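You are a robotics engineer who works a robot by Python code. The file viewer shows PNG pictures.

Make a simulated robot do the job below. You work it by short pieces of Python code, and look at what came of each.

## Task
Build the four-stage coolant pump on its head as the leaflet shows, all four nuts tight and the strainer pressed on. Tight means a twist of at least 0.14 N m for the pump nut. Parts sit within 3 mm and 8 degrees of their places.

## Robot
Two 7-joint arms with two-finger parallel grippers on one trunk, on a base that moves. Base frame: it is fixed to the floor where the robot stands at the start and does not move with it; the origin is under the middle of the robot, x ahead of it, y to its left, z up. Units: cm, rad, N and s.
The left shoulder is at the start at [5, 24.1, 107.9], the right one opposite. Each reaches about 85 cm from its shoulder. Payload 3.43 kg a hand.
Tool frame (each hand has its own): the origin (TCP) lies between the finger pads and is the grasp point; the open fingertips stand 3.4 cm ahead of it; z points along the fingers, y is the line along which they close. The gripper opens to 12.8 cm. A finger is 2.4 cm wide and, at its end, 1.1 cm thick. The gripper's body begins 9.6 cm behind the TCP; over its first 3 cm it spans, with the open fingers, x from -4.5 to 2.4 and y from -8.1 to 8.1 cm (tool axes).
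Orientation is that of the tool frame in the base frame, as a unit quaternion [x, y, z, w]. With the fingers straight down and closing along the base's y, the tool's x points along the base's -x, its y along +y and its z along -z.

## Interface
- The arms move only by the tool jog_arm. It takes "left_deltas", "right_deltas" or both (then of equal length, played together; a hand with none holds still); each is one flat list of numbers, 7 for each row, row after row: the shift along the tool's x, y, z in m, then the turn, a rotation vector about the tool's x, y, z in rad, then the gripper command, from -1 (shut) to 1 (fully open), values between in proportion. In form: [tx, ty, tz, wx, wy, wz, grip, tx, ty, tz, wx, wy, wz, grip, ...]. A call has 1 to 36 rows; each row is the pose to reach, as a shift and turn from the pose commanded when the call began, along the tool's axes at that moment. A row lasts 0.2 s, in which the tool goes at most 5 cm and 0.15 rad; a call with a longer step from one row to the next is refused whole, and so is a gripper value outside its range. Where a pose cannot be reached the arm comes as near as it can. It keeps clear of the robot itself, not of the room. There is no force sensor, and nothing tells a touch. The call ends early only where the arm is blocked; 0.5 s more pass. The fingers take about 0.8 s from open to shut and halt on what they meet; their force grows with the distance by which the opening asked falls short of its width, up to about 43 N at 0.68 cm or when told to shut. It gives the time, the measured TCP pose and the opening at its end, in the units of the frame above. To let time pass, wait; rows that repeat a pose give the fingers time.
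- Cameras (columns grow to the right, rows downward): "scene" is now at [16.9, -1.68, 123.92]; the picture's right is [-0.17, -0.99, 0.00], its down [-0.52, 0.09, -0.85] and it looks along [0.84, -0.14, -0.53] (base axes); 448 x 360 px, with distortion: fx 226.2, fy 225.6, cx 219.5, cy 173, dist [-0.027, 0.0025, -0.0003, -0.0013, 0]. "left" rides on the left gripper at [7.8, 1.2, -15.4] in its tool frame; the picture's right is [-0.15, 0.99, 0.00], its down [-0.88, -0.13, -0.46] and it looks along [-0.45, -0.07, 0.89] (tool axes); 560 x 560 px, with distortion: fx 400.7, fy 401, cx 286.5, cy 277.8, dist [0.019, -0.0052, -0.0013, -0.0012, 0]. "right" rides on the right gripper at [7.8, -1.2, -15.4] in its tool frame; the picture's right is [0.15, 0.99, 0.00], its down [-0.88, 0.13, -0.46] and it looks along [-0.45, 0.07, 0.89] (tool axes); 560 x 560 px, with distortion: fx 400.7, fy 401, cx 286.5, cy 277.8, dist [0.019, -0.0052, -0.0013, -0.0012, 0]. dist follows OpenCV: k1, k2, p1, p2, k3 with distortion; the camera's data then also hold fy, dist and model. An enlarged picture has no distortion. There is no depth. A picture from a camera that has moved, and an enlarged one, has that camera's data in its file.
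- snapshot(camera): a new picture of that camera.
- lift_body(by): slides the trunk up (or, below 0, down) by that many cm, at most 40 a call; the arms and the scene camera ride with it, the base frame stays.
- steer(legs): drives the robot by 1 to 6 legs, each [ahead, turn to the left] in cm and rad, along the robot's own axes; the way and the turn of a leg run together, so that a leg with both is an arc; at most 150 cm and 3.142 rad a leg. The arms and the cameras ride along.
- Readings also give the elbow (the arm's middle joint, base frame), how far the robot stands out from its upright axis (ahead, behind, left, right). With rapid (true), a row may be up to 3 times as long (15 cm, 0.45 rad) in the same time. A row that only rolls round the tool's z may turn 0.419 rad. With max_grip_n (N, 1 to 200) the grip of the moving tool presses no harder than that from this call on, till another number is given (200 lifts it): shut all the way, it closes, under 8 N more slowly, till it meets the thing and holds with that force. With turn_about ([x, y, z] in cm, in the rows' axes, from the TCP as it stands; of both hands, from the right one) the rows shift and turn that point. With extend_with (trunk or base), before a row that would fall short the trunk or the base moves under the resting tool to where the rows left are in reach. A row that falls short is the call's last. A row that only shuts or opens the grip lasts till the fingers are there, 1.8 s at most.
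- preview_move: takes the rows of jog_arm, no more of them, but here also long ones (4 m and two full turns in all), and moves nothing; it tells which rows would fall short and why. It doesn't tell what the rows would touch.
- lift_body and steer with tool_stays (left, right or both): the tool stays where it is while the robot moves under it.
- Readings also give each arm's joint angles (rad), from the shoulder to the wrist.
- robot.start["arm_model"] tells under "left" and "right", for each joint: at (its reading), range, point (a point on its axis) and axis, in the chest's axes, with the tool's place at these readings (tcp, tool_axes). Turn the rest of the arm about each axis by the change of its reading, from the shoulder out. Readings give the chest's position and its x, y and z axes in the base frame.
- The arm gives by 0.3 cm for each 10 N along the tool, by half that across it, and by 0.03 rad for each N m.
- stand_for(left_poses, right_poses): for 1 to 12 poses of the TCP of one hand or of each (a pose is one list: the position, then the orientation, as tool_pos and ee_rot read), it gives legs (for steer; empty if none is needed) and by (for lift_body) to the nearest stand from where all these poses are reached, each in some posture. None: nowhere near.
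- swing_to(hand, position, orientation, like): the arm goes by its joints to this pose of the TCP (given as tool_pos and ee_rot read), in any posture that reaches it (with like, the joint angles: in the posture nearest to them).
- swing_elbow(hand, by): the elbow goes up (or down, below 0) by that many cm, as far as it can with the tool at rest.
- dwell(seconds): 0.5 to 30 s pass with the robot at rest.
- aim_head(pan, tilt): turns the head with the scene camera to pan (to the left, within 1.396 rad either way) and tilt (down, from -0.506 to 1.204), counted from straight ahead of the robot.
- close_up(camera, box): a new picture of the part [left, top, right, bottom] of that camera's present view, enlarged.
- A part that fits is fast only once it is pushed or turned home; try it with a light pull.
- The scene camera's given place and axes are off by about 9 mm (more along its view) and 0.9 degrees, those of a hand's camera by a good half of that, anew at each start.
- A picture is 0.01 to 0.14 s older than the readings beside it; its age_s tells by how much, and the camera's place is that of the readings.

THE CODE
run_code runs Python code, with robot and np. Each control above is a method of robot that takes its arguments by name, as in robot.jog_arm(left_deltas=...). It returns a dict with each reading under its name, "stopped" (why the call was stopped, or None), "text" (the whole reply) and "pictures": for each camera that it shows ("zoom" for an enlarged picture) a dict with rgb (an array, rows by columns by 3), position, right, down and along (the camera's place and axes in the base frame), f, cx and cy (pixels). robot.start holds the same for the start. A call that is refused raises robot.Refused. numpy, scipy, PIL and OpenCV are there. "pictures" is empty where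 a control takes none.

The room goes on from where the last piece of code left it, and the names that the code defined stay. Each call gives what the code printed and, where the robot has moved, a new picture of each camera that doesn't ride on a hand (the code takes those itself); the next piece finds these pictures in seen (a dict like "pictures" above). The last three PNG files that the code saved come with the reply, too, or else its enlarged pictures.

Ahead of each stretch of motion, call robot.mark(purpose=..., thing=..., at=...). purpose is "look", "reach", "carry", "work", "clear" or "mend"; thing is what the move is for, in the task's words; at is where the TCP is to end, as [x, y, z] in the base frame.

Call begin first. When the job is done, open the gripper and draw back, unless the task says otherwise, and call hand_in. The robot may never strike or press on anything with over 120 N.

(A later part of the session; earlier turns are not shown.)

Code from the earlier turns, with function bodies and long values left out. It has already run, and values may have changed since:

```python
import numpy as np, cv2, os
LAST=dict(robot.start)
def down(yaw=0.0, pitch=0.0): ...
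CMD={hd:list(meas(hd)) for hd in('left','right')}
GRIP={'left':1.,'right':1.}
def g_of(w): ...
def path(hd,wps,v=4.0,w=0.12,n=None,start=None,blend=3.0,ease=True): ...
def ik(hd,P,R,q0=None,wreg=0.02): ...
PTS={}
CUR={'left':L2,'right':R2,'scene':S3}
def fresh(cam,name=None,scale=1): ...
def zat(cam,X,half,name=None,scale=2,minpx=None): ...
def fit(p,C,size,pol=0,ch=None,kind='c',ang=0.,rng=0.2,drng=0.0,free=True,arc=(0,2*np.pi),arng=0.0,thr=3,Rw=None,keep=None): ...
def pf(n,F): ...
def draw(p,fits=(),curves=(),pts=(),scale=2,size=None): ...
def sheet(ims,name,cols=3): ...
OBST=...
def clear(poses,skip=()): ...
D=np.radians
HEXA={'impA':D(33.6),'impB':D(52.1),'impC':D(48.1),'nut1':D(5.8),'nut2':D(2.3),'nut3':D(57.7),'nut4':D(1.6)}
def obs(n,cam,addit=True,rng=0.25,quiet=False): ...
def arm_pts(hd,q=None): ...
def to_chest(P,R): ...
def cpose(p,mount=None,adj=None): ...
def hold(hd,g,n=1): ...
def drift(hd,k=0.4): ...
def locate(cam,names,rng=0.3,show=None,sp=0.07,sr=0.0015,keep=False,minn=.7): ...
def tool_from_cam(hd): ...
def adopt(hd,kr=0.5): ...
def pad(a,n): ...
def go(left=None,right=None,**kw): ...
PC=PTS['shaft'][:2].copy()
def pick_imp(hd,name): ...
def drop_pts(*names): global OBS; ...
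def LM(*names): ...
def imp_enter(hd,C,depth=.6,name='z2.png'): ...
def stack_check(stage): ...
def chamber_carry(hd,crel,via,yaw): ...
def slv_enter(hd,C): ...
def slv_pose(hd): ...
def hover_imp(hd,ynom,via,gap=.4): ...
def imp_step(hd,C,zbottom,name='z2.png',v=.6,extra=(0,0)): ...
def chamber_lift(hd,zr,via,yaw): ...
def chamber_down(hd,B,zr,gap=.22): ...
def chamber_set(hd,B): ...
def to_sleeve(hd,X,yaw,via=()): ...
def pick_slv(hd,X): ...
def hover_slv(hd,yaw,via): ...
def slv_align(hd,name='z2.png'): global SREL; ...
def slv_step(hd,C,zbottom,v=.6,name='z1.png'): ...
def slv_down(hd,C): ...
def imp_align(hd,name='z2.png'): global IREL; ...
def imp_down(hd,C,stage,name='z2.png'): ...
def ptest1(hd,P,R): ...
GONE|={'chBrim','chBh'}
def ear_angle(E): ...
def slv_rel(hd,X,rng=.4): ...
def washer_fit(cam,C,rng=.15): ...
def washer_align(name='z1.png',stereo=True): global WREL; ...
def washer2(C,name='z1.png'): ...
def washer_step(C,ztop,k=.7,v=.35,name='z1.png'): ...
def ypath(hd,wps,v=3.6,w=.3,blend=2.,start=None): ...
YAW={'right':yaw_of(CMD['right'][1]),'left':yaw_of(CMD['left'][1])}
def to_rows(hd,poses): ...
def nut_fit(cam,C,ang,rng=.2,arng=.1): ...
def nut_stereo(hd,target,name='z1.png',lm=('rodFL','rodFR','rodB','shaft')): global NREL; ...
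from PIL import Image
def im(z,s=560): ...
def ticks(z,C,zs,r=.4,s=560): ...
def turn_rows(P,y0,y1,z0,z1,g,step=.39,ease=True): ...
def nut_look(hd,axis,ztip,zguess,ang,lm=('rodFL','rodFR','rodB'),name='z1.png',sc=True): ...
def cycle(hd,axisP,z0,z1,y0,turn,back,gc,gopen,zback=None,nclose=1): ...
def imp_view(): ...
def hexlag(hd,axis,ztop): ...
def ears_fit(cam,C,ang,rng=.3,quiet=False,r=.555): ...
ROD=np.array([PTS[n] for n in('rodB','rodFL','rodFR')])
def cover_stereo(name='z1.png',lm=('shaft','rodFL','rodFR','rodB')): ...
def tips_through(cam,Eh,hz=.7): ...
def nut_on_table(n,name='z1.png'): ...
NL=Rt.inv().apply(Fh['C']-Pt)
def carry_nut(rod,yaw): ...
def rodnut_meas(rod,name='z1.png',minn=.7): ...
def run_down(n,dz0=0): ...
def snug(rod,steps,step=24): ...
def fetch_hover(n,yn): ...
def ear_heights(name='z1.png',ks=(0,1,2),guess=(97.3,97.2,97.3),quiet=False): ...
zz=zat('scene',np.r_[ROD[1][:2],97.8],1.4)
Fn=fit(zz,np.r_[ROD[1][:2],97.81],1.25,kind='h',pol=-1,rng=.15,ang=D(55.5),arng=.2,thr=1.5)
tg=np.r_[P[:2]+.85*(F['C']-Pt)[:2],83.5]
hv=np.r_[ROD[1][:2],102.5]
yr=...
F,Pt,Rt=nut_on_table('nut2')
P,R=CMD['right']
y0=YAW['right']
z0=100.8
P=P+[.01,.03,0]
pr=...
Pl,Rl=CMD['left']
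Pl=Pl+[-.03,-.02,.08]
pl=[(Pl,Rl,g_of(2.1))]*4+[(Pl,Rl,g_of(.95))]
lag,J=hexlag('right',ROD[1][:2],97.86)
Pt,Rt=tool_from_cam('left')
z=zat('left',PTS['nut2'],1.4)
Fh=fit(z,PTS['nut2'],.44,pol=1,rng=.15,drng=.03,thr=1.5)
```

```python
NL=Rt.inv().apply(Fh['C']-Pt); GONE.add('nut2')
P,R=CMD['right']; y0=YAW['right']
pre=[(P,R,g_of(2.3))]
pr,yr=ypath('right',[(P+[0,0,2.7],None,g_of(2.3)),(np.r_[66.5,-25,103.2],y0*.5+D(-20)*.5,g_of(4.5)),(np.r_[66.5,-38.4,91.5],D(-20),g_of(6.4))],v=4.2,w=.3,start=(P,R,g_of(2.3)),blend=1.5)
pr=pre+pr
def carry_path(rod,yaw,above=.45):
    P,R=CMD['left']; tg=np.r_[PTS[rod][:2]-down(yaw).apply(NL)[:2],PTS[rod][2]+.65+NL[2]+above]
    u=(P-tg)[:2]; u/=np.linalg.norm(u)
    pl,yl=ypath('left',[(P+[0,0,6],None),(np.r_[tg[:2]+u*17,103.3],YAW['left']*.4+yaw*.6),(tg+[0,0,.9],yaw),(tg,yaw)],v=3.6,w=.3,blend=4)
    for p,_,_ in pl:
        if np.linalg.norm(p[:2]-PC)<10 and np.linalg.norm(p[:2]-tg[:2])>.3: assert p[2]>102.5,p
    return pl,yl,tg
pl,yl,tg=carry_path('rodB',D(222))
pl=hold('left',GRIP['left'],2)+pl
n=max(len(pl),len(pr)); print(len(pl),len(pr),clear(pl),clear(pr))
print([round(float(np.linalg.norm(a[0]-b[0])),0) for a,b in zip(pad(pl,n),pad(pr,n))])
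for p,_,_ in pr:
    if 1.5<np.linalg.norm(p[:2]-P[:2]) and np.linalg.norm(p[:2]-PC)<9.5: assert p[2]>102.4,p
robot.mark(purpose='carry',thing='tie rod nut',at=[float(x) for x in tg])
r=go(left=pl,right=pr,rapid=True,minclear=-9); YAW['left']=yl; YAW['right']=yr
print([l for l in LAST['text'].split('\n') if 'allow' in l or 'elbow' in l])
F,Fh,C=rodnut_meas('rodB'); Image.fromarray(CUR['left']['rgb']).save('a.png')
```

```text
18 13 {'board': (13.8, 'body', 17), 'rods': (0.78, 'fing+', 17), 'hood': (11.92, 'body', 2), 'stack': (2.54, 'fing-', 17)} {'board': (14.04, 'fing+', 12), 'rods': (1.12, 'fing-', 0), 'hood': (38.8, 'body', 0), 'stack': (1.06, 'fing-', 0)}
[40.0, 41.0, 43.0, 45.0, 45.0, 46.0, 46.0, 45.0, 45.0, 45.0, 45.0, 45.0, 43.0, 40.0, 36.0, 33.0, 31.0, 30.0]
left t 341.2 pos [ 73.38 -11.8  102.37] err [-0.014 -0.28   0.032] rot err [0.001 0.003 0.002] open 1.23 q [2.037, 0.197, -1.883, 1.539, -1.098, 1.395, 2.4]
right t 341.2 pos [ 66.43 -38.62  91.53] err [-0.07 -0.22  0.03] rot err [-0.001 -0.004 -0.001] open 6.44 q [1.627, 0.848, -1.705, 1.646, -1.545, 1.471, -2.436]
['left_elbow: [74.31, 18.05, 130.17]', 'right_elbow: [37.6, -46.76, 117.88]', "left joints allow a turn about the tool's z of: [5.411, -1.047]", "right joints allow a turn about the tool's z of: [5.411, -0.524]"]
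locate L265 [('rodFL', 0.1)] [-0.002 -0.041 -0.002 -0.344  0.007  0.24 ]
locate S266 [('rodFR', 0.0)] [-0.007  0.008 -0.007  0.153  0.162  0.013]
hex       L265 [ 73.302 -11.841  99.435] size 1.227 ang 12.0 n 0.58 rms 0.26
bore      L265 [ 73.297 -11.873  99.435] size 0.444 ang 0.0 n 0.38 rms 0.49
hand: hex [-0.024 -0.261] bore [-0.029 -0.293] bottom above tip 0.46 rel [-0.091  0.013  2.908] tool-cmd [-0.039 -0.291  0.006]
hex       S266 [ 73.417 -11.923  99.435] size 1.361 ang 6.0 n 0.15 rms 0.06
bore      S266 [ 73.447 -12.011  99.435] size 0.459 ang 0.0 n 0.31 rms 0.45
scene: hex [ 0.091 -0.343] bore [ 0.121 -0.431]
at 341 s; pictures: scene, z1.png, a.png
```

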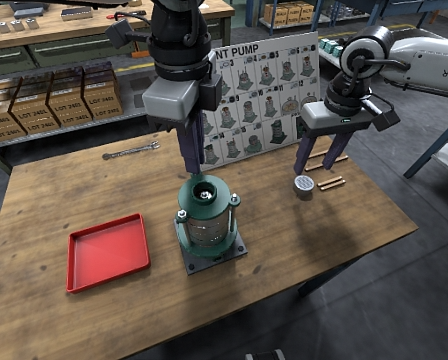

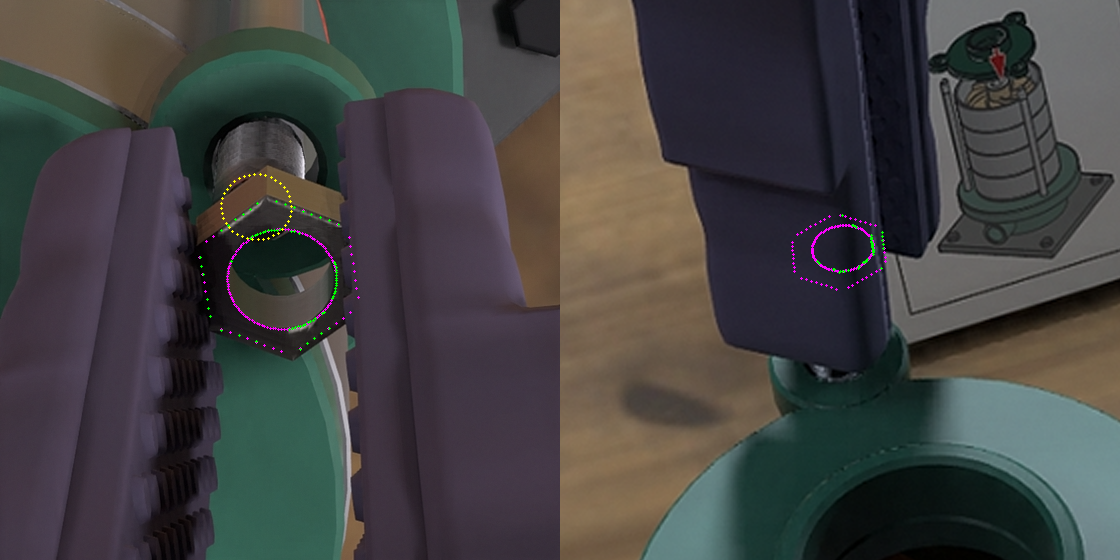

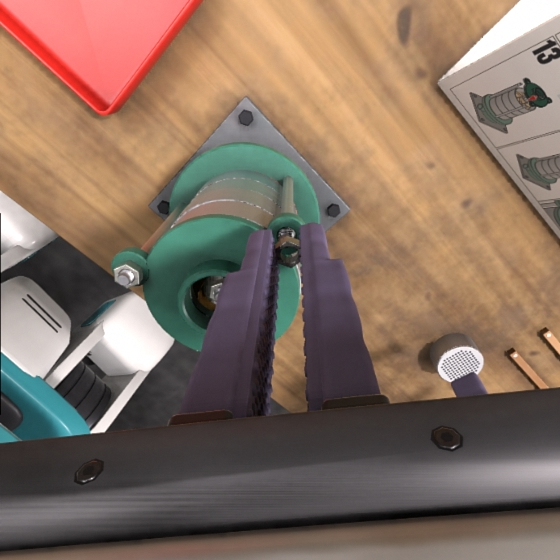

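```python
P,R=CMD['left']; d=np.array([.02,.22,-.25])
go(left=[(P+d*.6,R,GRIP['left']),(P+d,R,GRIP['left'])],minclear=-9)
F,Fh,C=rodnut_meas('rodB')
```

```text
left t 341.9 pos [ 73.41 -11.54 102.05] err [-0.004 -0.24  -0.038] rot err [-0.001  0.002  0.002] open 1.23 q [2.035, 0.204, -1.888, 1.552, -1.103, 1.388, 2.402]
locate L267 [('rodFL', 0.1)] [-0.027 -0.026  0.017 -0.202  0.333  0.176]
locate S268 [('rodFR', 0.0)] [-0.009  0.005 -0.007  0.111  0.186 -0.019]
hex       L267 [ 73.357 -11.603  99.124] size 1.225 ang 12.3 n 0.6 rms 0.29
bore      L267 [ 73.34  -11.624  99.124] size 0.444 ang 0.0 n 0.43 rms 0.28
hand: hex [ 0.031 -0.023] bore [ 0.014 -0.044] bottom above tip 0.14 rel [-0.092 -0.002  2.908] tool-cmd [-0.003 -0.273 -0.055]
hex       S268 [ 73.491 -11.738  99.124] size 1.294 ang 5.4 n 0.19 rms 0.13
bore      S268 [ 73.506 -11.783  99.124] size 0.453 ang 0.0 n 0.28 rms 0.51
scene: hex [ 0.165 -0.158] bore [ 0.18  -0.203]
at 342 s; pictures: scene, z1.png
```

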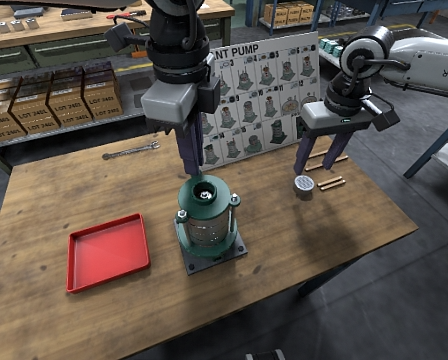

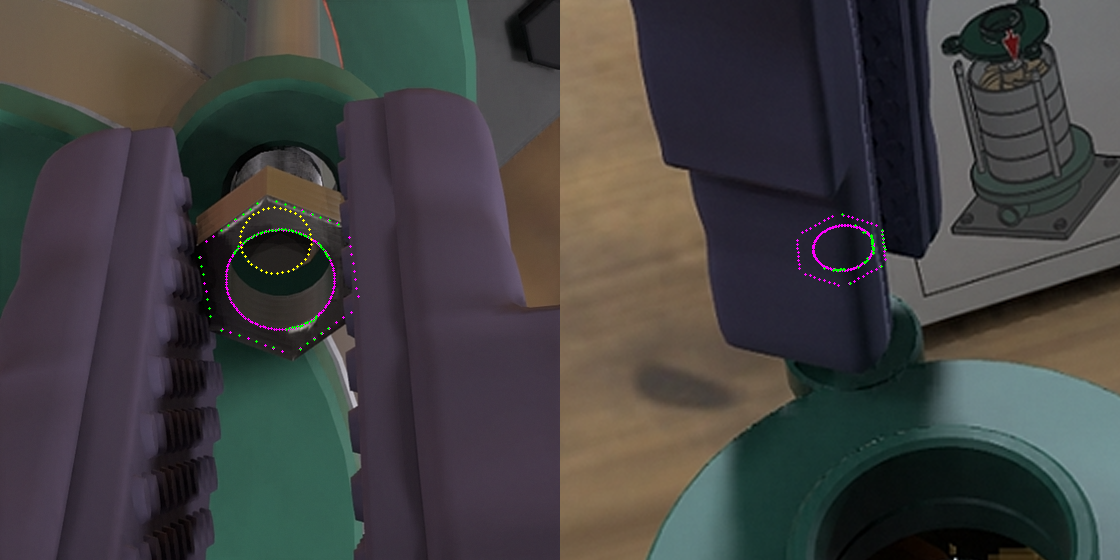

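```python
def first_stroke(rod,above):
    P,R=CMD['left']; y0=YAW['left']; gc=g_of(.95); go_=g_of(2.2); c=(P+R.apply(NL))[:2]
    za=P[2]-above-.28; z1=za-.35
    robot.mark(purpose='work',thing='tie rod nut',at=[float(c[0]),float(c[1]),float(z1)])
    ps=[(np.r_[P[:2],P[2]-(P[2]-za)*s],R,gc) for s in(.35,.75,1)]
    ys=[y0-.1,y0-.35]+list(np.linspace(y0-.35,y0-D(300),14)[1:]); zs=[za-.1,za-.16]+list(np.linspace(za-.18,z1,14)[1:])
    ps+=[(np.r_[c-down(y).apply(NL)[:2],z],down(y),gc) for y,z in zip(ys,zs)]
    ps+=[(ps[-1][0],ps[-1][1],go_)]+turn_rows(c,y0-D(300),y0,z1,z1,go_,step=.41)
    print(len(ps)); r=go(left=ps,minclear=-9)
    fresh('left'); fresh('scene')
    return nut_look('left',PTS[rod][:2],98.33,98.31,y0+np.pi/2,lm=('rodFL','rodFR','rodB','shaft'))
zt,an,Ft=first_stroke('rodB',.14); print(CMD['left'][0])
```

```text
32
left t 349.2 pos [ 73.44 -11.8  101.19] err [ 0.094 -0.44  -0.128] rot err [-0.001  0.004  0.002] open 2.22 q [2.005, 0.206, -1.876, 1.555, -1.133, 1.386, 2.414]
locate L269 [('rodFL', 0.2), ('rodB', 0.1)] [-0.031  0.026  0.031  0.307  0.52   0.109]
tip       L269 [ 73.324 -11.582  98.33 ] size 0.303 ang 0.0 n 0.72 rms 0.42
hex       L269 [ 73.317 -11.579  98.31 ] size 1.277 ang 12.1 n 0.94 rms 0.42
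nut top z 98.321 (tip -0.009) side -0.007 hex ang 12.1 tool [ 73.383 -11.65  101.19 ] yaw -138.09955252152253
[ 73.346 -11.36  101.318]
at 349 s; pictures: scene, z1.png
```

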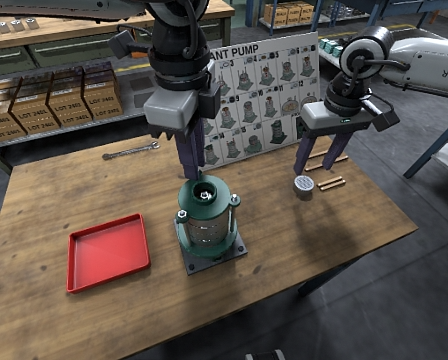

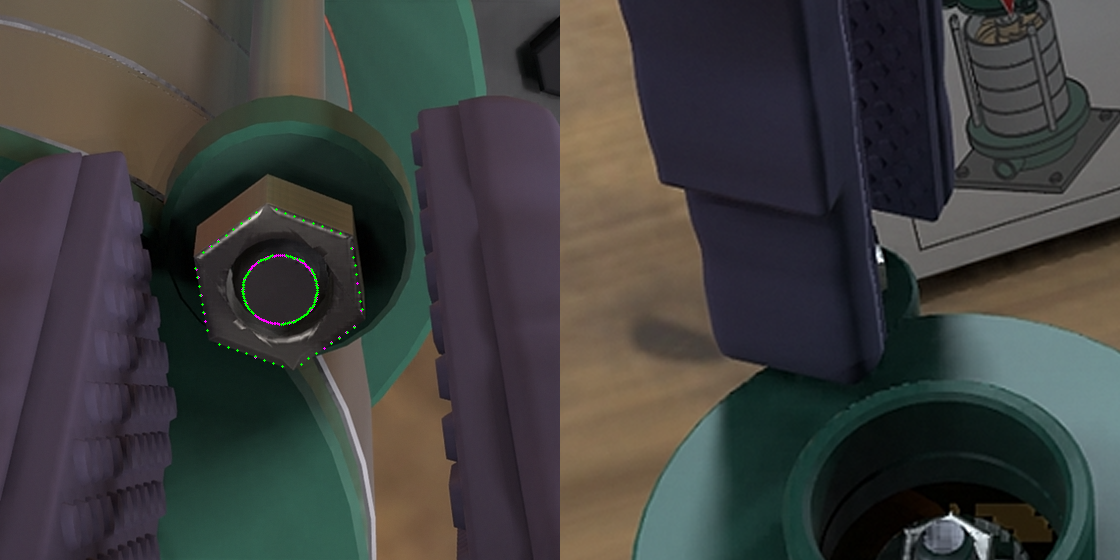

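```python
run_down(4,0)
P,R=CMD['left']
ps2,y=cycle('left',P,P[2],P[2]-.05,YAW['left'],D(185),0,g_of(.5),None)
r=go(left=ps2,minclear=-9); YAW['left']=y
lag,J=hexlag('left',PTS['rodB'][:2],97.84); Image.fromarray(J).save('z2.png')
H=ear_heights(ks=(1,2),guess=(97.2,97.2,97.2))
```

```text
left t 355.9 pos [ 73.39 -11.63 100.97] err [ 0.044 -0.27  -0.244] rot err [ 0.001 -0.002  0.002] open 2.22 q [1.988, 0.211, -1.859, 1.562, -1.155, 1.396, 2.429]
left t 362.6 pos [ 73.49 -11.7  100.87] err [ 0.144 -0.34  -0.24 ] rot err [ 0.001 -0.002  0.003] open 2.22 q [1.984, 0.211, -1.859, 1.56, -1.161, 1.396, 2.431]
left t 369.5 pos [ 73.41 -11.57 100.88] err [ 0.064 -0.21  -0.126] rot err [ 0.003 -0.001 -0.001] open 2.22 q [1.976, 0.211, -1.848, 1.559, -1.168, 1.405, 2.431]
left t 376.0 pos [ 73.46 -11.57 100.84] err [ 0.114 -0.21  -0.062] rot err [0.004 0.001 0.002] open 2.18 q [1.967, 0.215, -1.841, 1.559, -1.175, 1.412, 2.431]
left t 378.7 pos [ 73.43 -11.62 100.68] err [ 0.084 -0.26  -0.172] rot err [0.006 0.002 0.005] open 1.26 q [1.772, 0.243, -1.597, 1.559, -1.374, 1.6, -0.735]
  lag 5.0 n 0.67 open 1.26 yawerr 0.24
locate S272 [('rodFR', 0.0)] [-0.004  0.014 -0.008  0.241  0.108  0.081]
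ear 1 z 97.221 side 0.109 n 0.55
ear 2 z 97.201 side 0.021 n 0.79
at 379 s; pictures: scene, z2.png, z1.png
```

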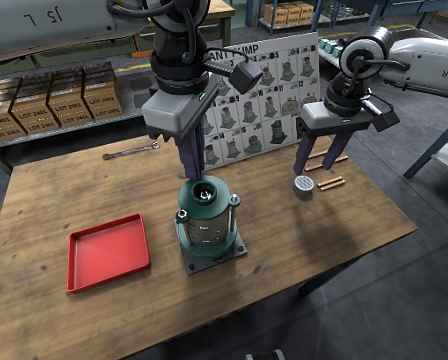

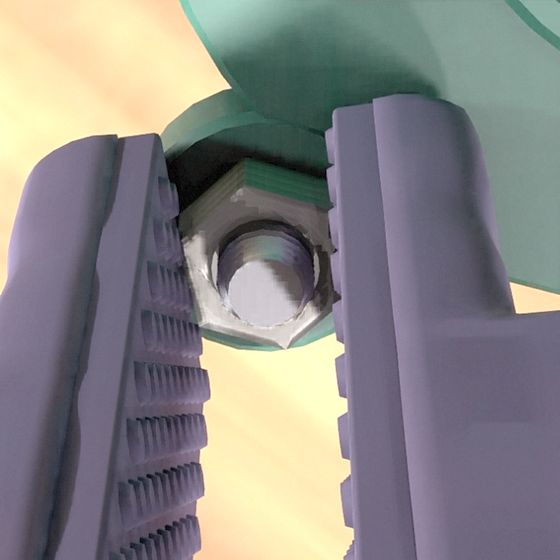

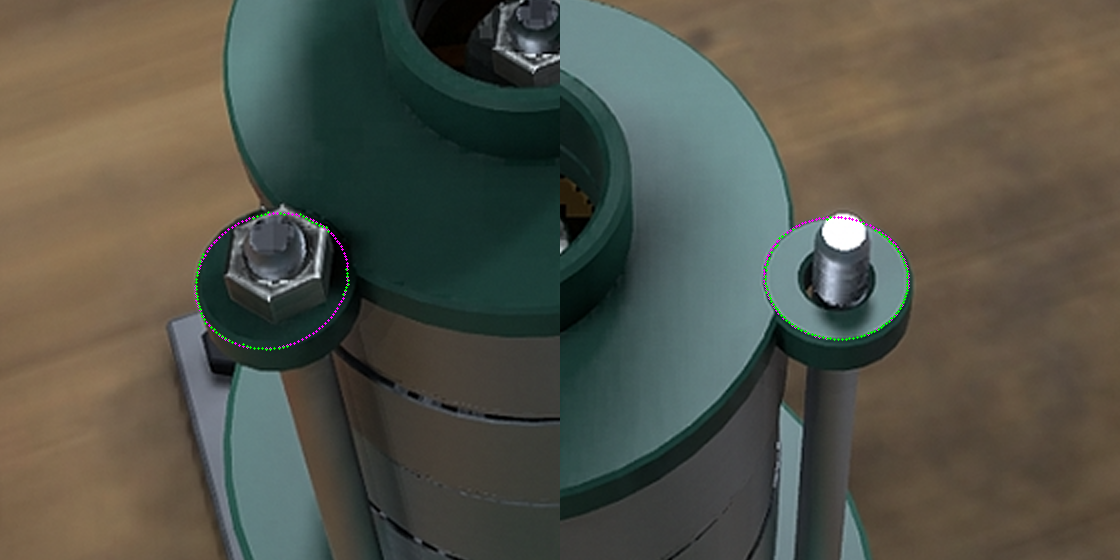

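```python
lag=snug('rodB',3,step=16)
H=ear_heights(ks=(1,2),guess=(97.2,97.2,97.2),name='z2.png')
```

```text
left t 379.4 pos [ 73.39 -11.58 100.79] err [ 0.044 -0.22  -0.057] rot err [ 0.002 -0.01   0.006] open 1.36 q [1.761, 0.243, -1.581, 1.566, -1.395, 1.613, -1.004]
  lag 19.7 n 0.67 open 1.36 yawerr 0.27
turned 16 yaw 21.000000000000014
locate S274 [('rodFR', 1.6), ('shaft', 2.0)] [-0.027  0.024  0.005  0.065  0.738  0.907]
ear 1 z 97.127 side 0.125 n 0.61
ear 2 z 97.140 side 0.021 n 0.76
at 379 s; pictures: scene, z1.png, z2.png
```

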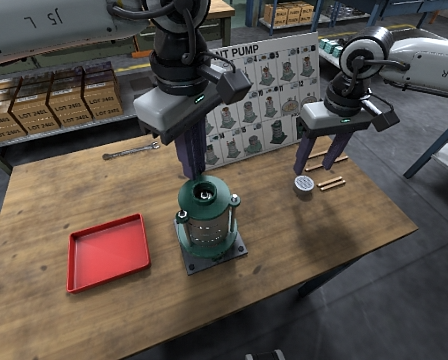

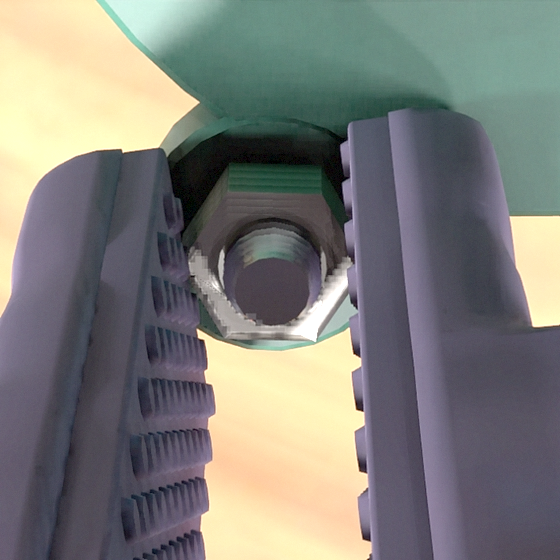

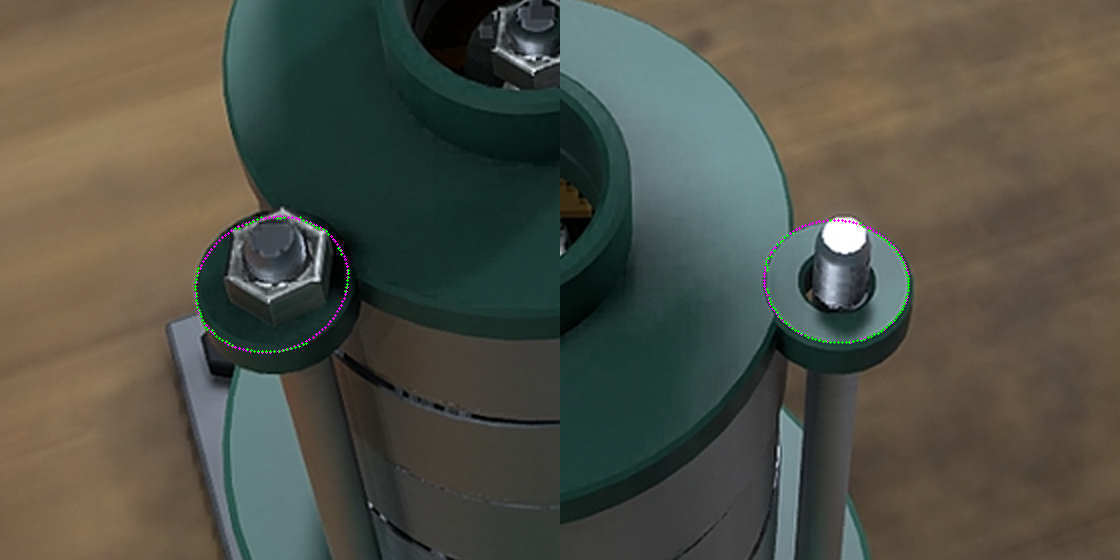

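```python
Hd=OBST['hood']; print(Hd.min(0),Hd.max(0),len(Hd))
def seg_clear(pts,X):
    out=[]
    for a,b in zip(pts[1:-1],pts[2:]):
        t=np.clip((X-a)@(b-a)/((b-a)@(b-a)),0,1); out.append(round(float(np.linalg.norm(X-(a+t[:,None]*(b-a)),axis=1).min()),1))
    return out
for q in ([1.693,1.26,-2.063,2.002,-1.698,1.215,-1.459],[1.663,1.445,-2.019,2.035,-1.726,1.251,-0.478]):
    pts=arm_pts('left',q); print(pts.round(1)[2:],seg_clear(pts,Hd))
```

```text
[35. 42. 90.] [ 71.  62. 104.] 170
[[ 54.   32.7 117.5]
 [ 70.1  47.4 117.5]
 [ 75.2  39.8 114. ]
 [ 82.3  22.  106.8]
 [ 82.2  22.  101.3]] [17.8, 13.5, 12.8, 13.1, 25.1]
[[ 52.6  33.8 117.2]
 [ 65.9  51.1 116.8]
 [ 72.   44.3 113.4]
 [ 81.6  27.4 107. ]
 [ 81.6  27.5 101.5]] [17.2, 13.0, 10.5, 10.5, 20.6]
at 379 s; pictures: none, as the robot has not moved
```

```python
yn=HEXA['nut1']+np.pi/2-D(60); print(np.degrees(yn))
e,q=ik('left',*to_chest(np.r_[PTS['nut1'][:2],83.5],down(yn)),q0=np.array([1.68,1.35,-2.05,2.02,-1.71,1.23,-1.3])); pts=arm_pts('left',q); print(e,q,pts.round(1)[2:],seg_clear(pts,Hd))
assert min(seg_clear(pts,Hd))>7
fetch_hover('nut1',yn)
print(seg_clear(arm_pts('left'),Hd))
locate('left',['nut1'],minn=.55); F,Pt,Rt=nut_on_table('nut1')
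H=ear_heights(guess=(97.2,97.2,97.2),name='z2.png')
```

```text
35.8
1.0094176402608893e-05 [ 1.692  1.592 -2.033  2.031 -1.73   1.267 -1.612] [[ 51.5  34.4 117.1]
 [ 62.   53.5 116.4]
 [ 69.2  47.6 113.2]
 [ 81.2  32.3 107.1]
 [ 81.2  32.3 101.6]] [16.8, 12.7, 9.3, 8.9, 17.2]
17 {'board': (13.72, 'body', 0), 'rods': (1.26, 'fing-', 0), 'hood': (8.81, 'body', 15), 'stack': (2.76, 'fing+', 0)}
left t 383.9 pos [81.19 32.19 86.62] err [-0.025 -0.066  0.02 ] rot err [ 0.004 -0.001 -0.005] open 2.61 q [1.442, 1.611, -1.688, 2.056, -1.684, 1.353, -1.623]
[61.52, 53.76, 117.1]
(array([ 0.072, -0.076, -0.052]), array([ 0.002,  0.001, -0.005]))
[17.0, 13.1, 10.7, 10.4, 17.4]
locate L275 [('nut1', 0.1)] [ 0.028  0.031  0.014  0.312 -0.313  0.049]
nut1      L275 [81.214 32.253 80.661] size 1.266 ang 5.9 n 0.81 rms 0.23
bore      L275 [81.216 32.27  80.661] size 0.437 ang 0.0 n 0.82 rms 0.31
nut - tool [-0.086  0.035 -5.919] ang 0.38406688441181924 tool-cmd [ 0.057 -0.008  0.001]
locate S277 [('rodFL', 0.5), ('rodFR', 0.7), ('rodB', 0.3), ('shaft', 0.4)] [-0.009  0.008 -0.019 -0.147  0.262  0.449]
ear 0 z 97.171 side -0.054 n 0.57
ear 1 z 97.138 side 0.014 n 0.58
ear 2 z 97.161 side 0.033 n 0.78
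at 384 s; pictures: scene, a.png, z1.png, z2.png
```

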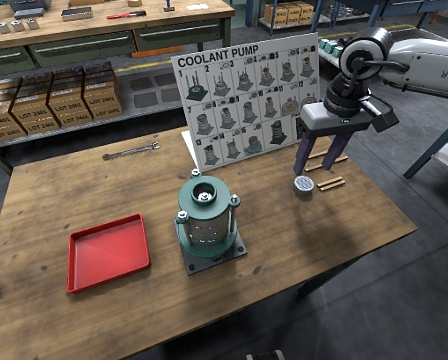

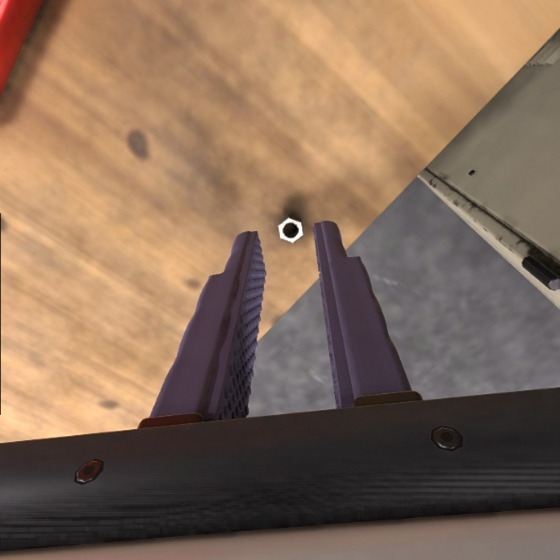

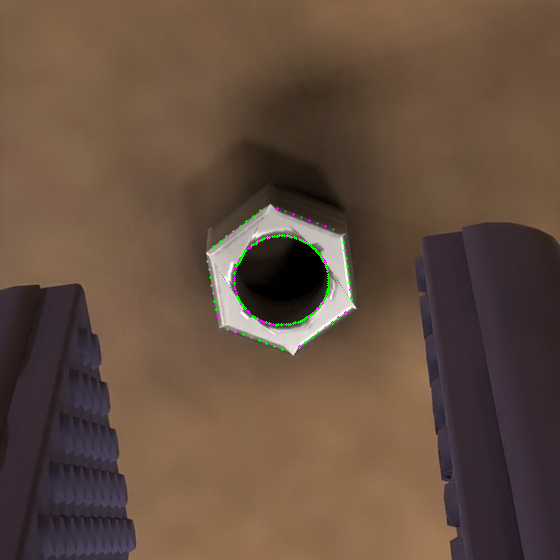

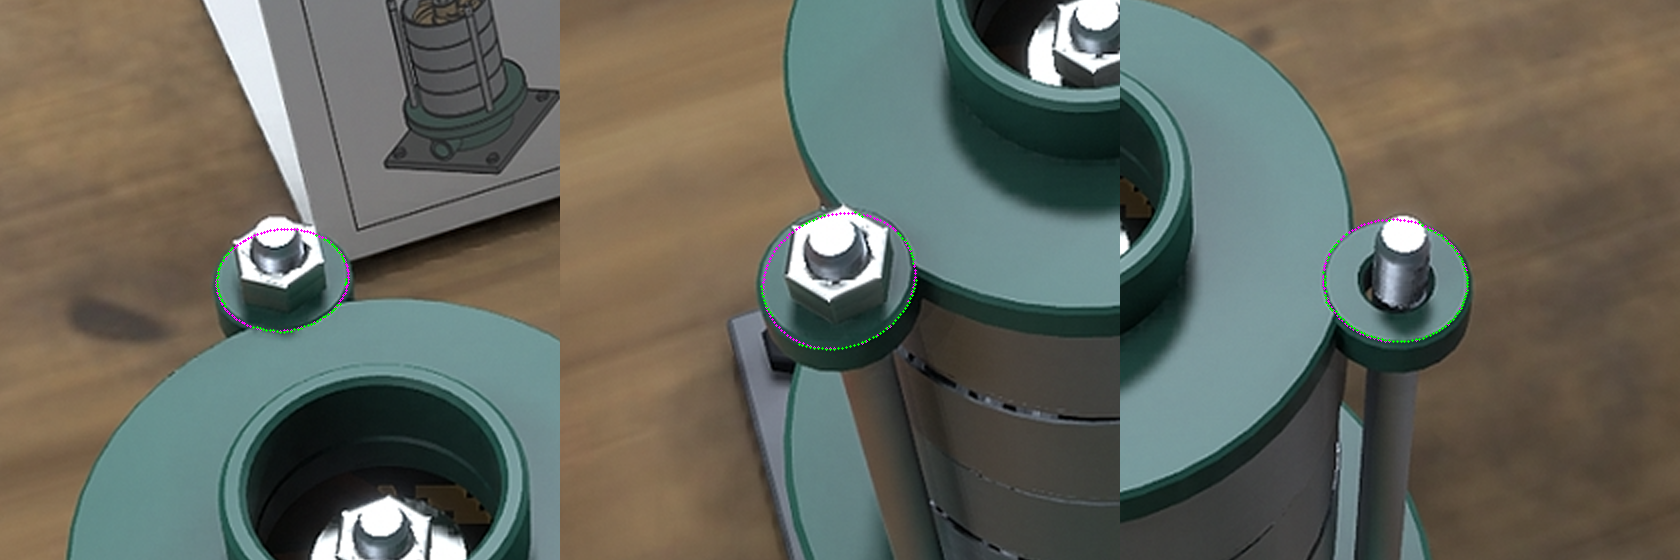

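```python
adopt('left'); P,R=CMD['left']
tg=np.r_[P[:2]+.8*(F['C']-Pt)[:2],83.57]
robot.mark(purpose='reach',thing='tie rod nut',at=[float(x) for x in tg])
go(left=path('left',[(tg,down(YAW['left']),g_of(2.1))],v=1.0),minclear=-9)
fresh('left'); locate('left',['nut1'],minn=.55); F,Pt,Rt=nut_on_table('nut1'); rel=Rt.inv().apply(F['C']-Pt); print(Pt,rel,seg_clear(arm_pts('left'),Hd))
if abs(rel[0])<.2 and abs(rel[1])<.25 and 2.72<rel[2]<3.02:
    go(left=hold('left',g_of(.95),1),minclear=-9)
    fresh('left'); locate('left',['nut1'],minn=.55); Pt,Rt=tool_from_cam('left'); z=zat('left',PTS['nut1'],1.4); Fh=fit(z,PTS['nut1'],.44,pol=1,rng=.15,drng=.03,thr=1.5); pf('bore',Fh)
    print(Rt.inv().apply(Fh['C']-Pt),LAST['left_opening']); sheet([draw(z,[Fh],scale=1)],'z2.png',1)
```

```text
left t 385.3 pos [81.22 32.05 83.6 ] err [-0.011 -0.196  0.03 ] rot err [0.002 0.001 0.005] open 2.21 q [1.382, 1.583, -1.728, 2.026, -1.728, 1.264, -1.602]
locate L278 [] [0. 0. 0. 0. 0. 0.]
nut1      L278 [81.152 32.097 80.661] size 1.260 ang 6.2 n 0.83 rms 0.18
bore      L278 [81.152 32.118 80.661] size 0.435 ang 0.0 n 0.89 rms 0.31
nut - tool [-0.128  0.024 -2.886] ang 0.16547465820759835 tool-cmd [ 0.049 -0.173 -0.023]
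[81.28  32.073 83.547] [0.089 0.092 2.886] [17.0, 13.0, 9.5, 9.2, 17.4]
left t 386.4 pos [81.23 32.05 83.59] err [-0.001 -0.196  0.02 ] rot err [0.002 0.001 0.005] open 1.28 q [1.382, 1.583, -1.728, 2.026, -1.728, 1.262, -1.602]
locate L279 [('nut1', 0.2)] [ 0.006  0.204  0.021  0.861 -0.116  0.289]
bore      L279 [81.251 32.262 80.661] size 0.436 ang 0.0 n 0.96 rms 0.30
[ 0.056 -0.001  2.901] 1.28
at 386 s; pictures: scene, z1.png, z2.png
```

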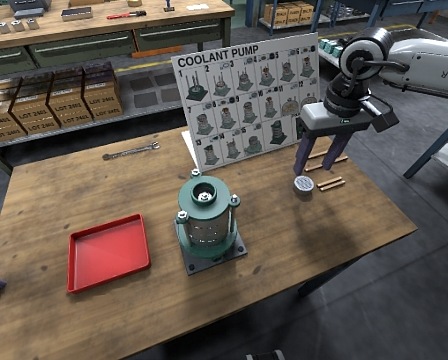

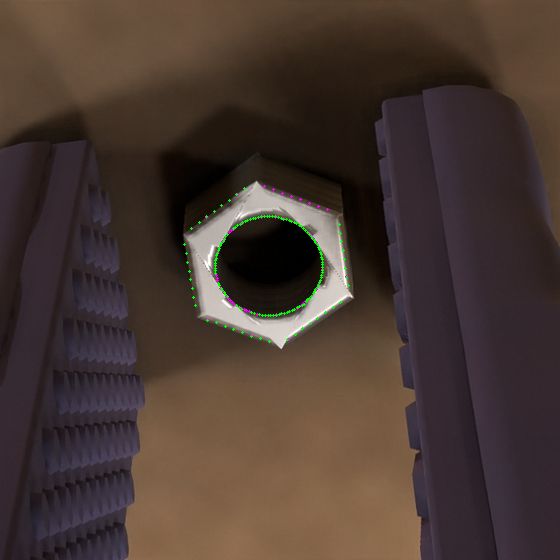

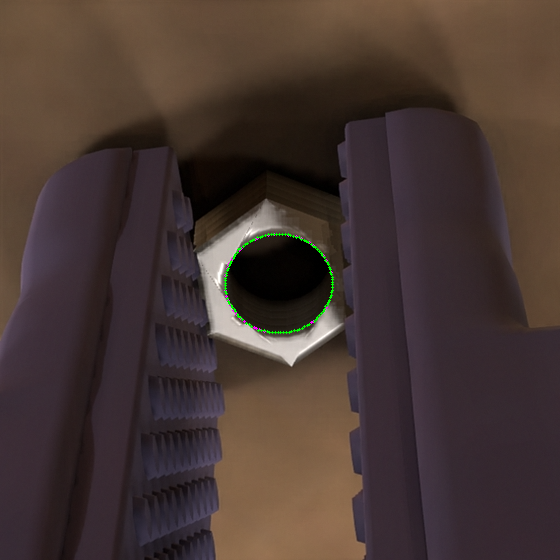

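```python
NL=Rt.inv().apply(Fh['C']-Pt); GONE.add('nut1')
pl,yl,tg=carry_path('rodFR',D(215))
print(len(pl),clear(pl))
robot.mark(purpose='carry',thing='tie rod nut',at=[float(x) for x in tg])
r=go(left=pl,rapid=True,minclear=-9); YAW['left']=yl
print([l for l in LAST['text'].split('\n') if 'allow' in l or 'elbow' in l])
F,Fh,C=rodnut_meas('rodFR'); Image.fromarray(CUR['left']['rgb']).save('a.png')
```

```text
18 {'board': (18.35, 'upper', 14), 'rods': (0.77, 'fing+', 17), 'hood': (8.83, 'body', 0), 'stack': (2.53, 'fing+', 17)}
left t 390.5 pos [ 64.79 -14.49 102.28] err [ 0.082 -0.094 -0.051] rot err [ 0.003 -0.001  0.007] open 1.28 q [1.859, 0.086, -1.604, 1.63, -1.285, 1.548, 2.592]
['left_elbow: [74.97, 13.69, 125.8]', 'right_elbow: [37.73, -46.73, 117.83]', "left joints allow a turn about the tool's z of: [5.585, -1.047]"]
locate L280 [('rodFL', 0.2), ('rodB', 0.1), ('shaft', 0.2)] [ 0.005 -0.022  0.005 -0.108 -0.065  0.266]
locate S281 [('rodB', 0.1)] [-0.009  0.007 -0.01   0.149  0.245  0.038]
hex       L280 [ 64.87  -14.427  99.375] size 1.225 ang 5.1 n 0.54 rms 0.24
bore      L280 [ 64.873 -14.429  99.375] size 0.420 ang 0.0 n 0.36 rms 0.42
hand: hex [ 0.116 -0.064] bore [ 0.119 -0.066] bottom above tip 0.40 rel [ 0.091 -0.001  2.901] tool-cmd [ 0.084 -0.09  -0.055]
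hex       S281 [ 64.977 -14.591  99.375] size 1.276 ang 0.7 n 0.23 rms 0.41
bore      S281 [55.381 -1.322 99.375] size 16.719 ang 0.0 n 0 rms 9.00
scene: hex [ 0.223 -0.228] bore [-9.372 13.042]
at 391 s; pictures: scene, z1.png, a.png
```

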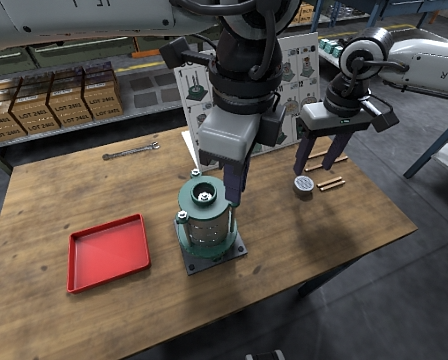

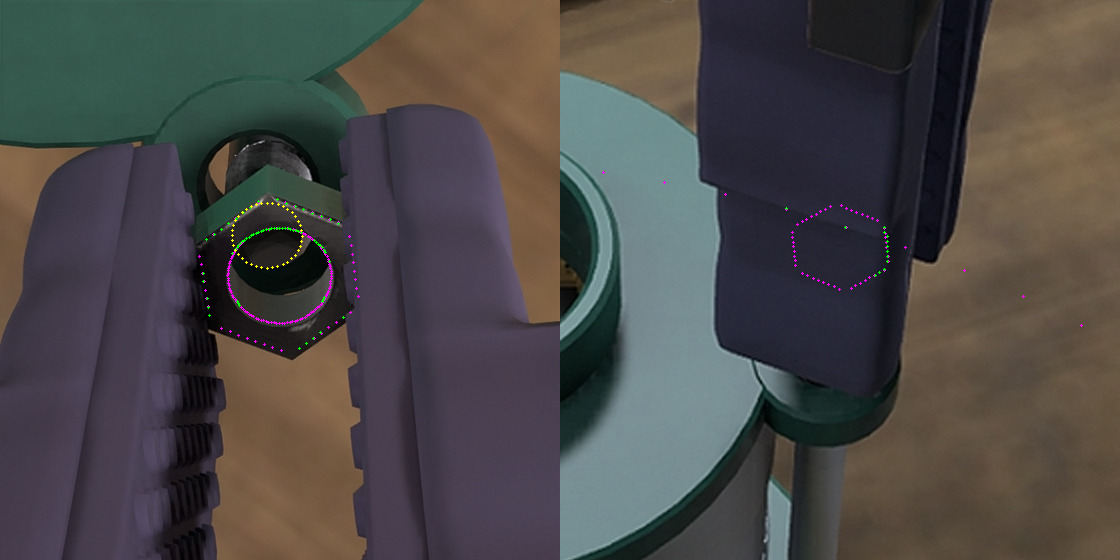

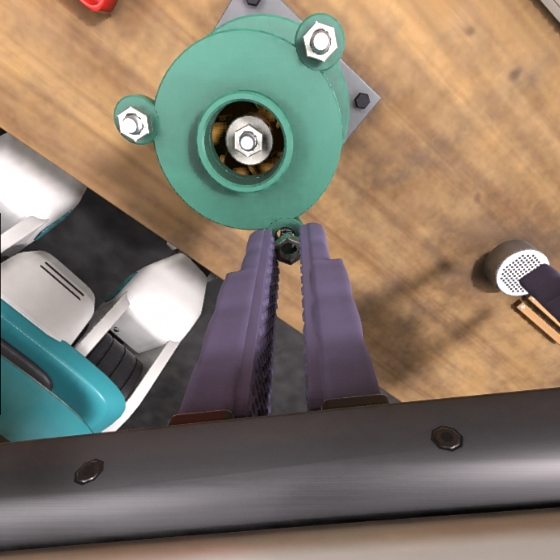

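```python
NL=np.array([.085,0,2.9])
P,R=CMD['left']; d=np.array([-.1,.055,-.24])
go(left=[(P+d*.6,R,GRIP['left']),(P+d,R,GRIP['left'])],minclear=-9)
F,Fh,C=rodnut_meas('rodFR')
```

```text
left t 391.3 pos [ 64.66 -14.51 102.  ] err [ 0.052 -0.169 -0.091] rot err [ 0.001 -0.004  0.003] open 1.28 q [1.857, 0.084, -1.609, 1.634, -1.29, 1.543, 2.595]
locate L282 [('rodFL', 0.3), ('rodB', 0.4), ('shaft', 0.3)] [ 0.001 -0.004 -0.025 -0.07  -0.063  1.256]
locate S283 [('rodB', 0.1)] [-0.008  0.011 -0.01   0.205  0.235  0.086]
hex       L282 [ 64.765 -14.417  99.117] size 1.224 ang 5.1 n 0.6 rms 0.42
bore      L282 [ 64.771 -14.426  99.117] size 0.420 ang 0.0 n 0.42 rms 0.41
hand: hex [ 0.011 -0.054] bore [ 0.017 -0.063] bottom above tip 0.14 rel [0.088 0.007 2.9  ] tool-cmd [ 0.076 -0.139 -0.075]
hex       S283 [ 64.286 -14.226  99.117] size 1.236 ang 56.6 n 0.17 rms 0.40
bore      S283 [ 64.33  -14.182  99.117] size 0.408 ang 0.0 n 0 rms 9.00
scene: hex [-0.468  0.137] bore [-0.424  0.181]
at 391 s; pictures: scene, z1.png
```

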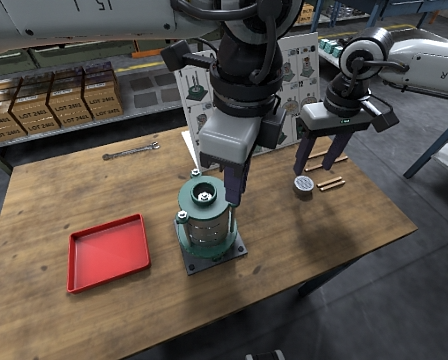

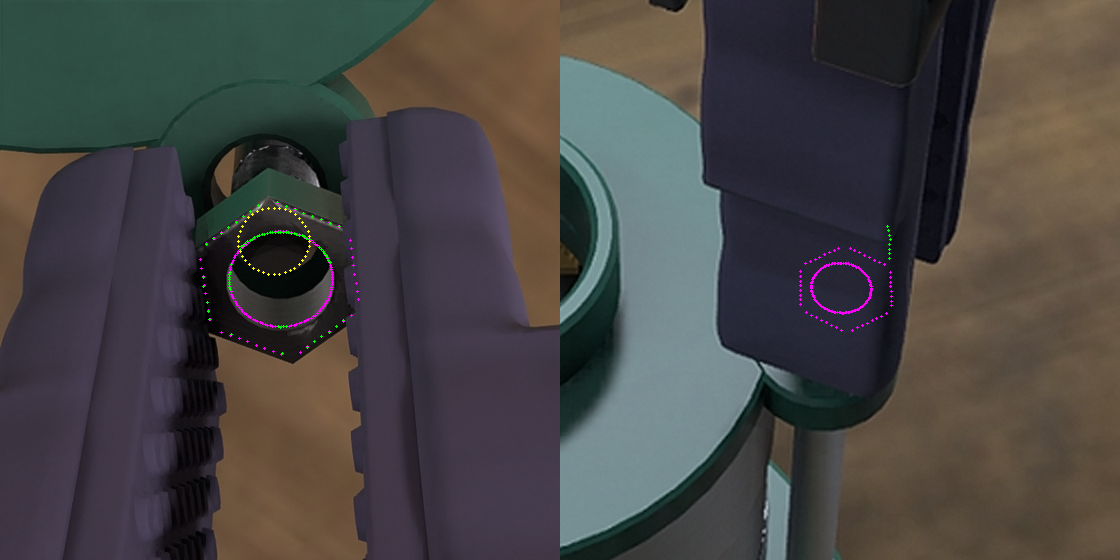

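```python
def first_stroke(rod,above,d=(0,0)):
    P,R=CMD['left']; P=P+np.r_[d,0]; y0=YAW['left']; gc=g_of(.95); go_=g_of(2.2); c=(P+R.apply(NL))[:2]
    za=P[2]-above-.28; z1=za-.35
    robot.mark(purpose='work',thing='tie rod nut',at=[float(c[0]),float(c[1]),float(z1)])
    ps=[(np.r_[P[:2],P[2]-(P[2]-za)*s],R,gc) for s in(.25,.7,1)]
    ys=[y0-.1,y0-.35]+list(np.linspace(y0-.35,y0-D(300),14)[1:]); zs=[za-.1,za-.16]+list(np.linspace(za-.18,z1,14)[1:])
    ps+=[(np.r_[c-down(y).apply(NL)[:2],z],down(y),gc) for y,z in zip(ys,zs)]
    ps+=[(ps[-1][0],ps[-1][1],go_)]+turn_rows(c,y0-D(300),y0,z1,z1,go_,step=.41)
    print(len(ps)); r=go(left=ps,minclear=-9)
    fresh('left'); fresh('scene')
    return nut_look('left',PTS[rod][:2],98.33,98.31,y0+np.pi/2,lm=('rodFL','rodFR','rodB','shaft'))
zt,an,Ft=first_stroke('rodFR',.14,(-.01,.04)); print(CMD['left'][0])
```

```text
32
left t 398.4 pos [ 64.78 -14.5  101.22] err [ 0.112 -0.248 -0.101] rot err [ 0.003 -0.003  0.001] open 2.23 q [1.826, 0.082, -1.604, 1.637, -1.319, 1.548, 2.599]
locate L284 [('rodFL', 0.1), ('rodB', 0.1), ('shaft', 0.1)] [ 0.019 -0.006  0.046  0.015 -0.073  0.162]
tip       L284 [ 64.773 -14.359  98.33 ] size 0.305 ang 0.0 n 0.57 rms 0.46
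hex       L284 [ 64.759 -14.335  98.31 ] size 1.255 ang 5.3 n 0.46 rms 0.41
nut top z 98.317 (tip -0.013) side -0.028 hex ang 5.3 tool [ 64.76  -14.496 101.217] yaw -144.92765616896128
[ 64.668 -14.252 101.321]
at 398 s; pictures: scene, z1.png
```

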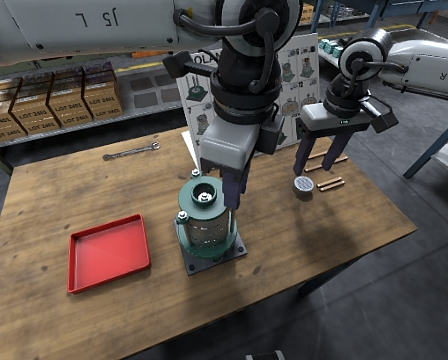

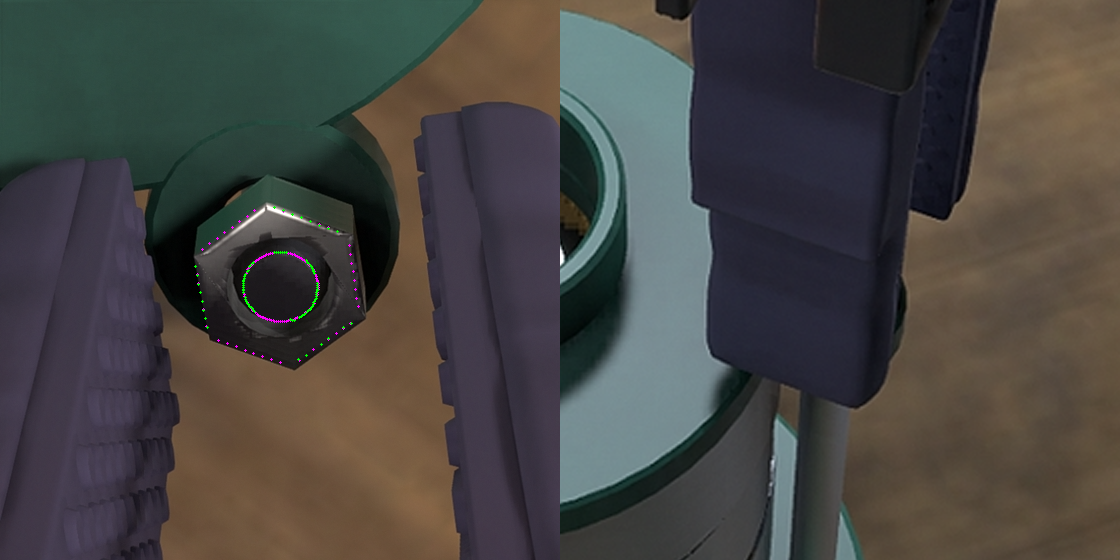

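```python
for k in range(4):
    P,R=CMD['left']; P=P+([0,.06,0] if k==0 else 0)
    ps,y=cycle('left',P,P[2],P[2]-.104,YAW['left'],D(300),D(300),g_of(.95),g_of(2.2))
    r=go(left=ps,minclear=-9); YAW['left']=y
    assert not r['stopped']
P,R=CMD['left']
ps2,y=cycle('left',P,P[2],P[2]-.04,YAW['left'],D(125),0,g_of(.5),None)
r=go(left=ps2,minclear=-9); YAW['left']=y
lag,J=hexlag('left',PTS['rodFR'][:2],97.84); Image.fromarray(J).save('z2.png')
if LAST['left_opening']<1.31 and abs(lag)<D(8): snug('rodFR',4,step=20)
```

```text
left t 405.1 pos [ 64.83 -14.48 101.15] err [ 0.162 -0.288 -0.067] rot err [ 0.003 -0.003  0.009] open 2.23 q [1.824, 0.087, -1.6, 1.641, -1.319, 1.548, 2.604]
left t 411.9 pos [ 64.79 -14.51 101.  ] err [ 0.122 -0.318 -0.113] rot err [ 0.004 -0.005  0.007] open 2.23 q [1.808, 0.086, -1.587, 1.641, -1.339, 1.566, 2.609]
left t 418.8 pos [ 64.78 -14.41 100.91] err [ 0.112 -0.218 -0.099] rot err [ 0.005 -0.003  0.007] open 2.23 q [1.819, 0.086, -1.6, 1.639, -1.326, 1.552, 2.606]
left t 425.5 pos [ 64.61 -14.47 100.69] err [-0.058 -0.278 -0.215] rot err [ 0.004 -0.001  0.005] open 2.23 q [1.798, 0.087, -1.583, 1.642, -1.344, 1.566, 2.609]
left t 427.8 pos [ 64.6  -14.42 100.68] err [-0.068 -0.228 -0.185] rot err [ 0.001 -0.001  0.013] open 1.25 q [1.696, 0.084, -1.477, 1.646, -1.438, 1.669, 0.454]
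  lag 1.9 n 0.54 open 1.25 yawerr 0.61
left t 429.1 pos [ 64.58 -14.52 100.68] err [-0.088 -0.328 -0.18 ] rot err [0.004 0.001 0.011] open 1.32 q [1.686, 0.082, -1.464, 1.642, -1.447, 1.681, 0.105]
  lag 13.3 n 0.65 open 1.32 yawerr 0.57
turned 20 yaw 70.0
at 429 s; pictures: scene, z2.png, z1.png
```

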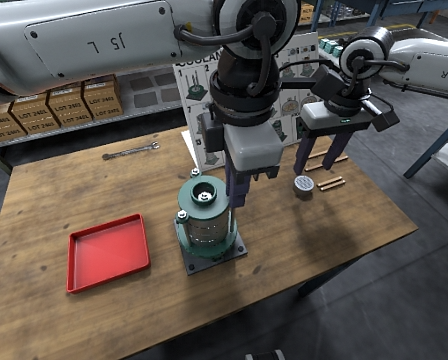

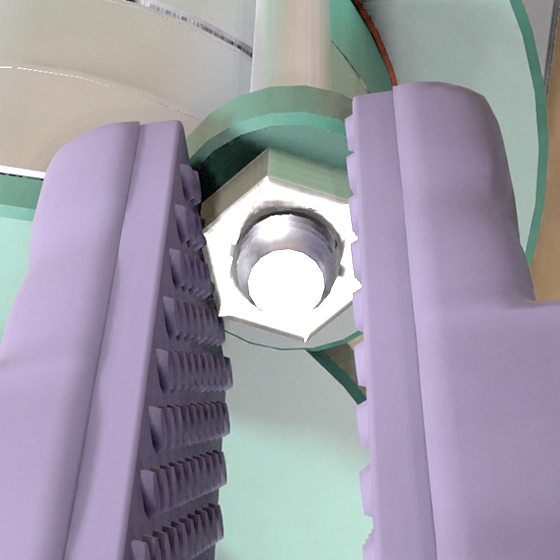

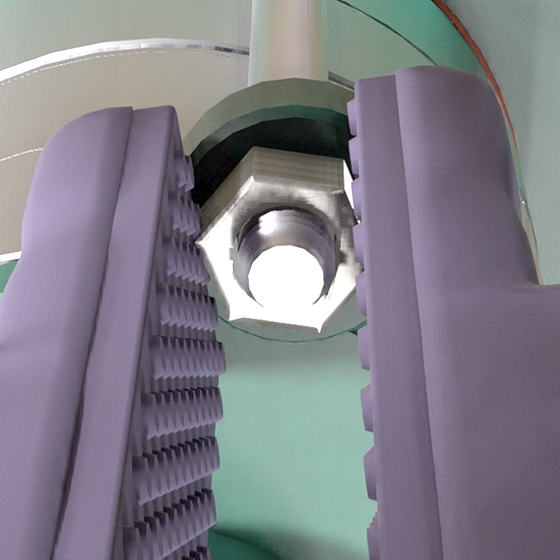

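```python
def hop(rod_from,rod_to,yaw,dz=.08):
    P,R=CMD['left']; off=P[:2]-PTS[rod_from][:2]; tg=np.r_[PTS[rod_to][:2]+off*.7,P[2]+dz]; g=g_of(2.3)
    pl,yl=ypath('left',[(np.r_[P[:2],103.4],None,g),(np.r_[tg[:2],103.4],yaw,g),(tg,yaw,g)],v=1.7,w=.2,blend=.9,start=(P,R,g))
    for p,_,_ in pl:
        if min(np.linalg.norm(p[:2]-P[:2]),np.linalg.norm(p[:2]-tg[:2]))>.25: assert p[2]>102.5,p
    robot.mark(purpose='reach',thing='tie rod nut',at=[float(x) for x in tg]); print(len(pl))
    go(left=[(P,R,g)]+pl,minclear=-9,rapid=True); YAW['left']=yl
    fresh('left'); fresh('scene')
    return nut_look('left',PTS[rod_to][:2],98.33,97.84,yl+np.pi/2,lm=('rodFL','rodFR','rodB','shaft'))
zt,an,Ft=hop('rodFR','rodFL',D(86.8)); print(CMD['left'][0]); Image.fromarray(CUR['left']['rgb']).save('a.png')
```

```text
10
left t 432.7 pos [ 66.81  -5.76 101.02] err [ 0.244 -0.329  0.08 ] rot err [-0.    -0.003  0.001] open 2.3 q [1.684, 0.365, -1.443, 1.946, -1.414, 1.688, 0.41]
locate L288 [('rodFL', 0.3), ('rodFR', 0.6), ('rodB', 0.4), ('shaft', 0.3)] [-0.15   0.022  0.005 -0.004  0.384 -0.876]
tip       L288 [66.628 -5.547 98.33 ] size 0.298 ang 0.0 n 0.85 rms 0.28
hex       L288 [66.626 -5.527 97.84 ] size 1.211 ang 56.1 n 0.83 rms 0.13
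nut top z 97.885 (tip -0.445) side 0.005 hex ang -3.9 tool [ 66.639  -5.72  100.972] yaw 86.79834223250828
[ 66.566  -5.431 100.94 ]
at 433 s; pictures: scene, z1.png, a.png
```

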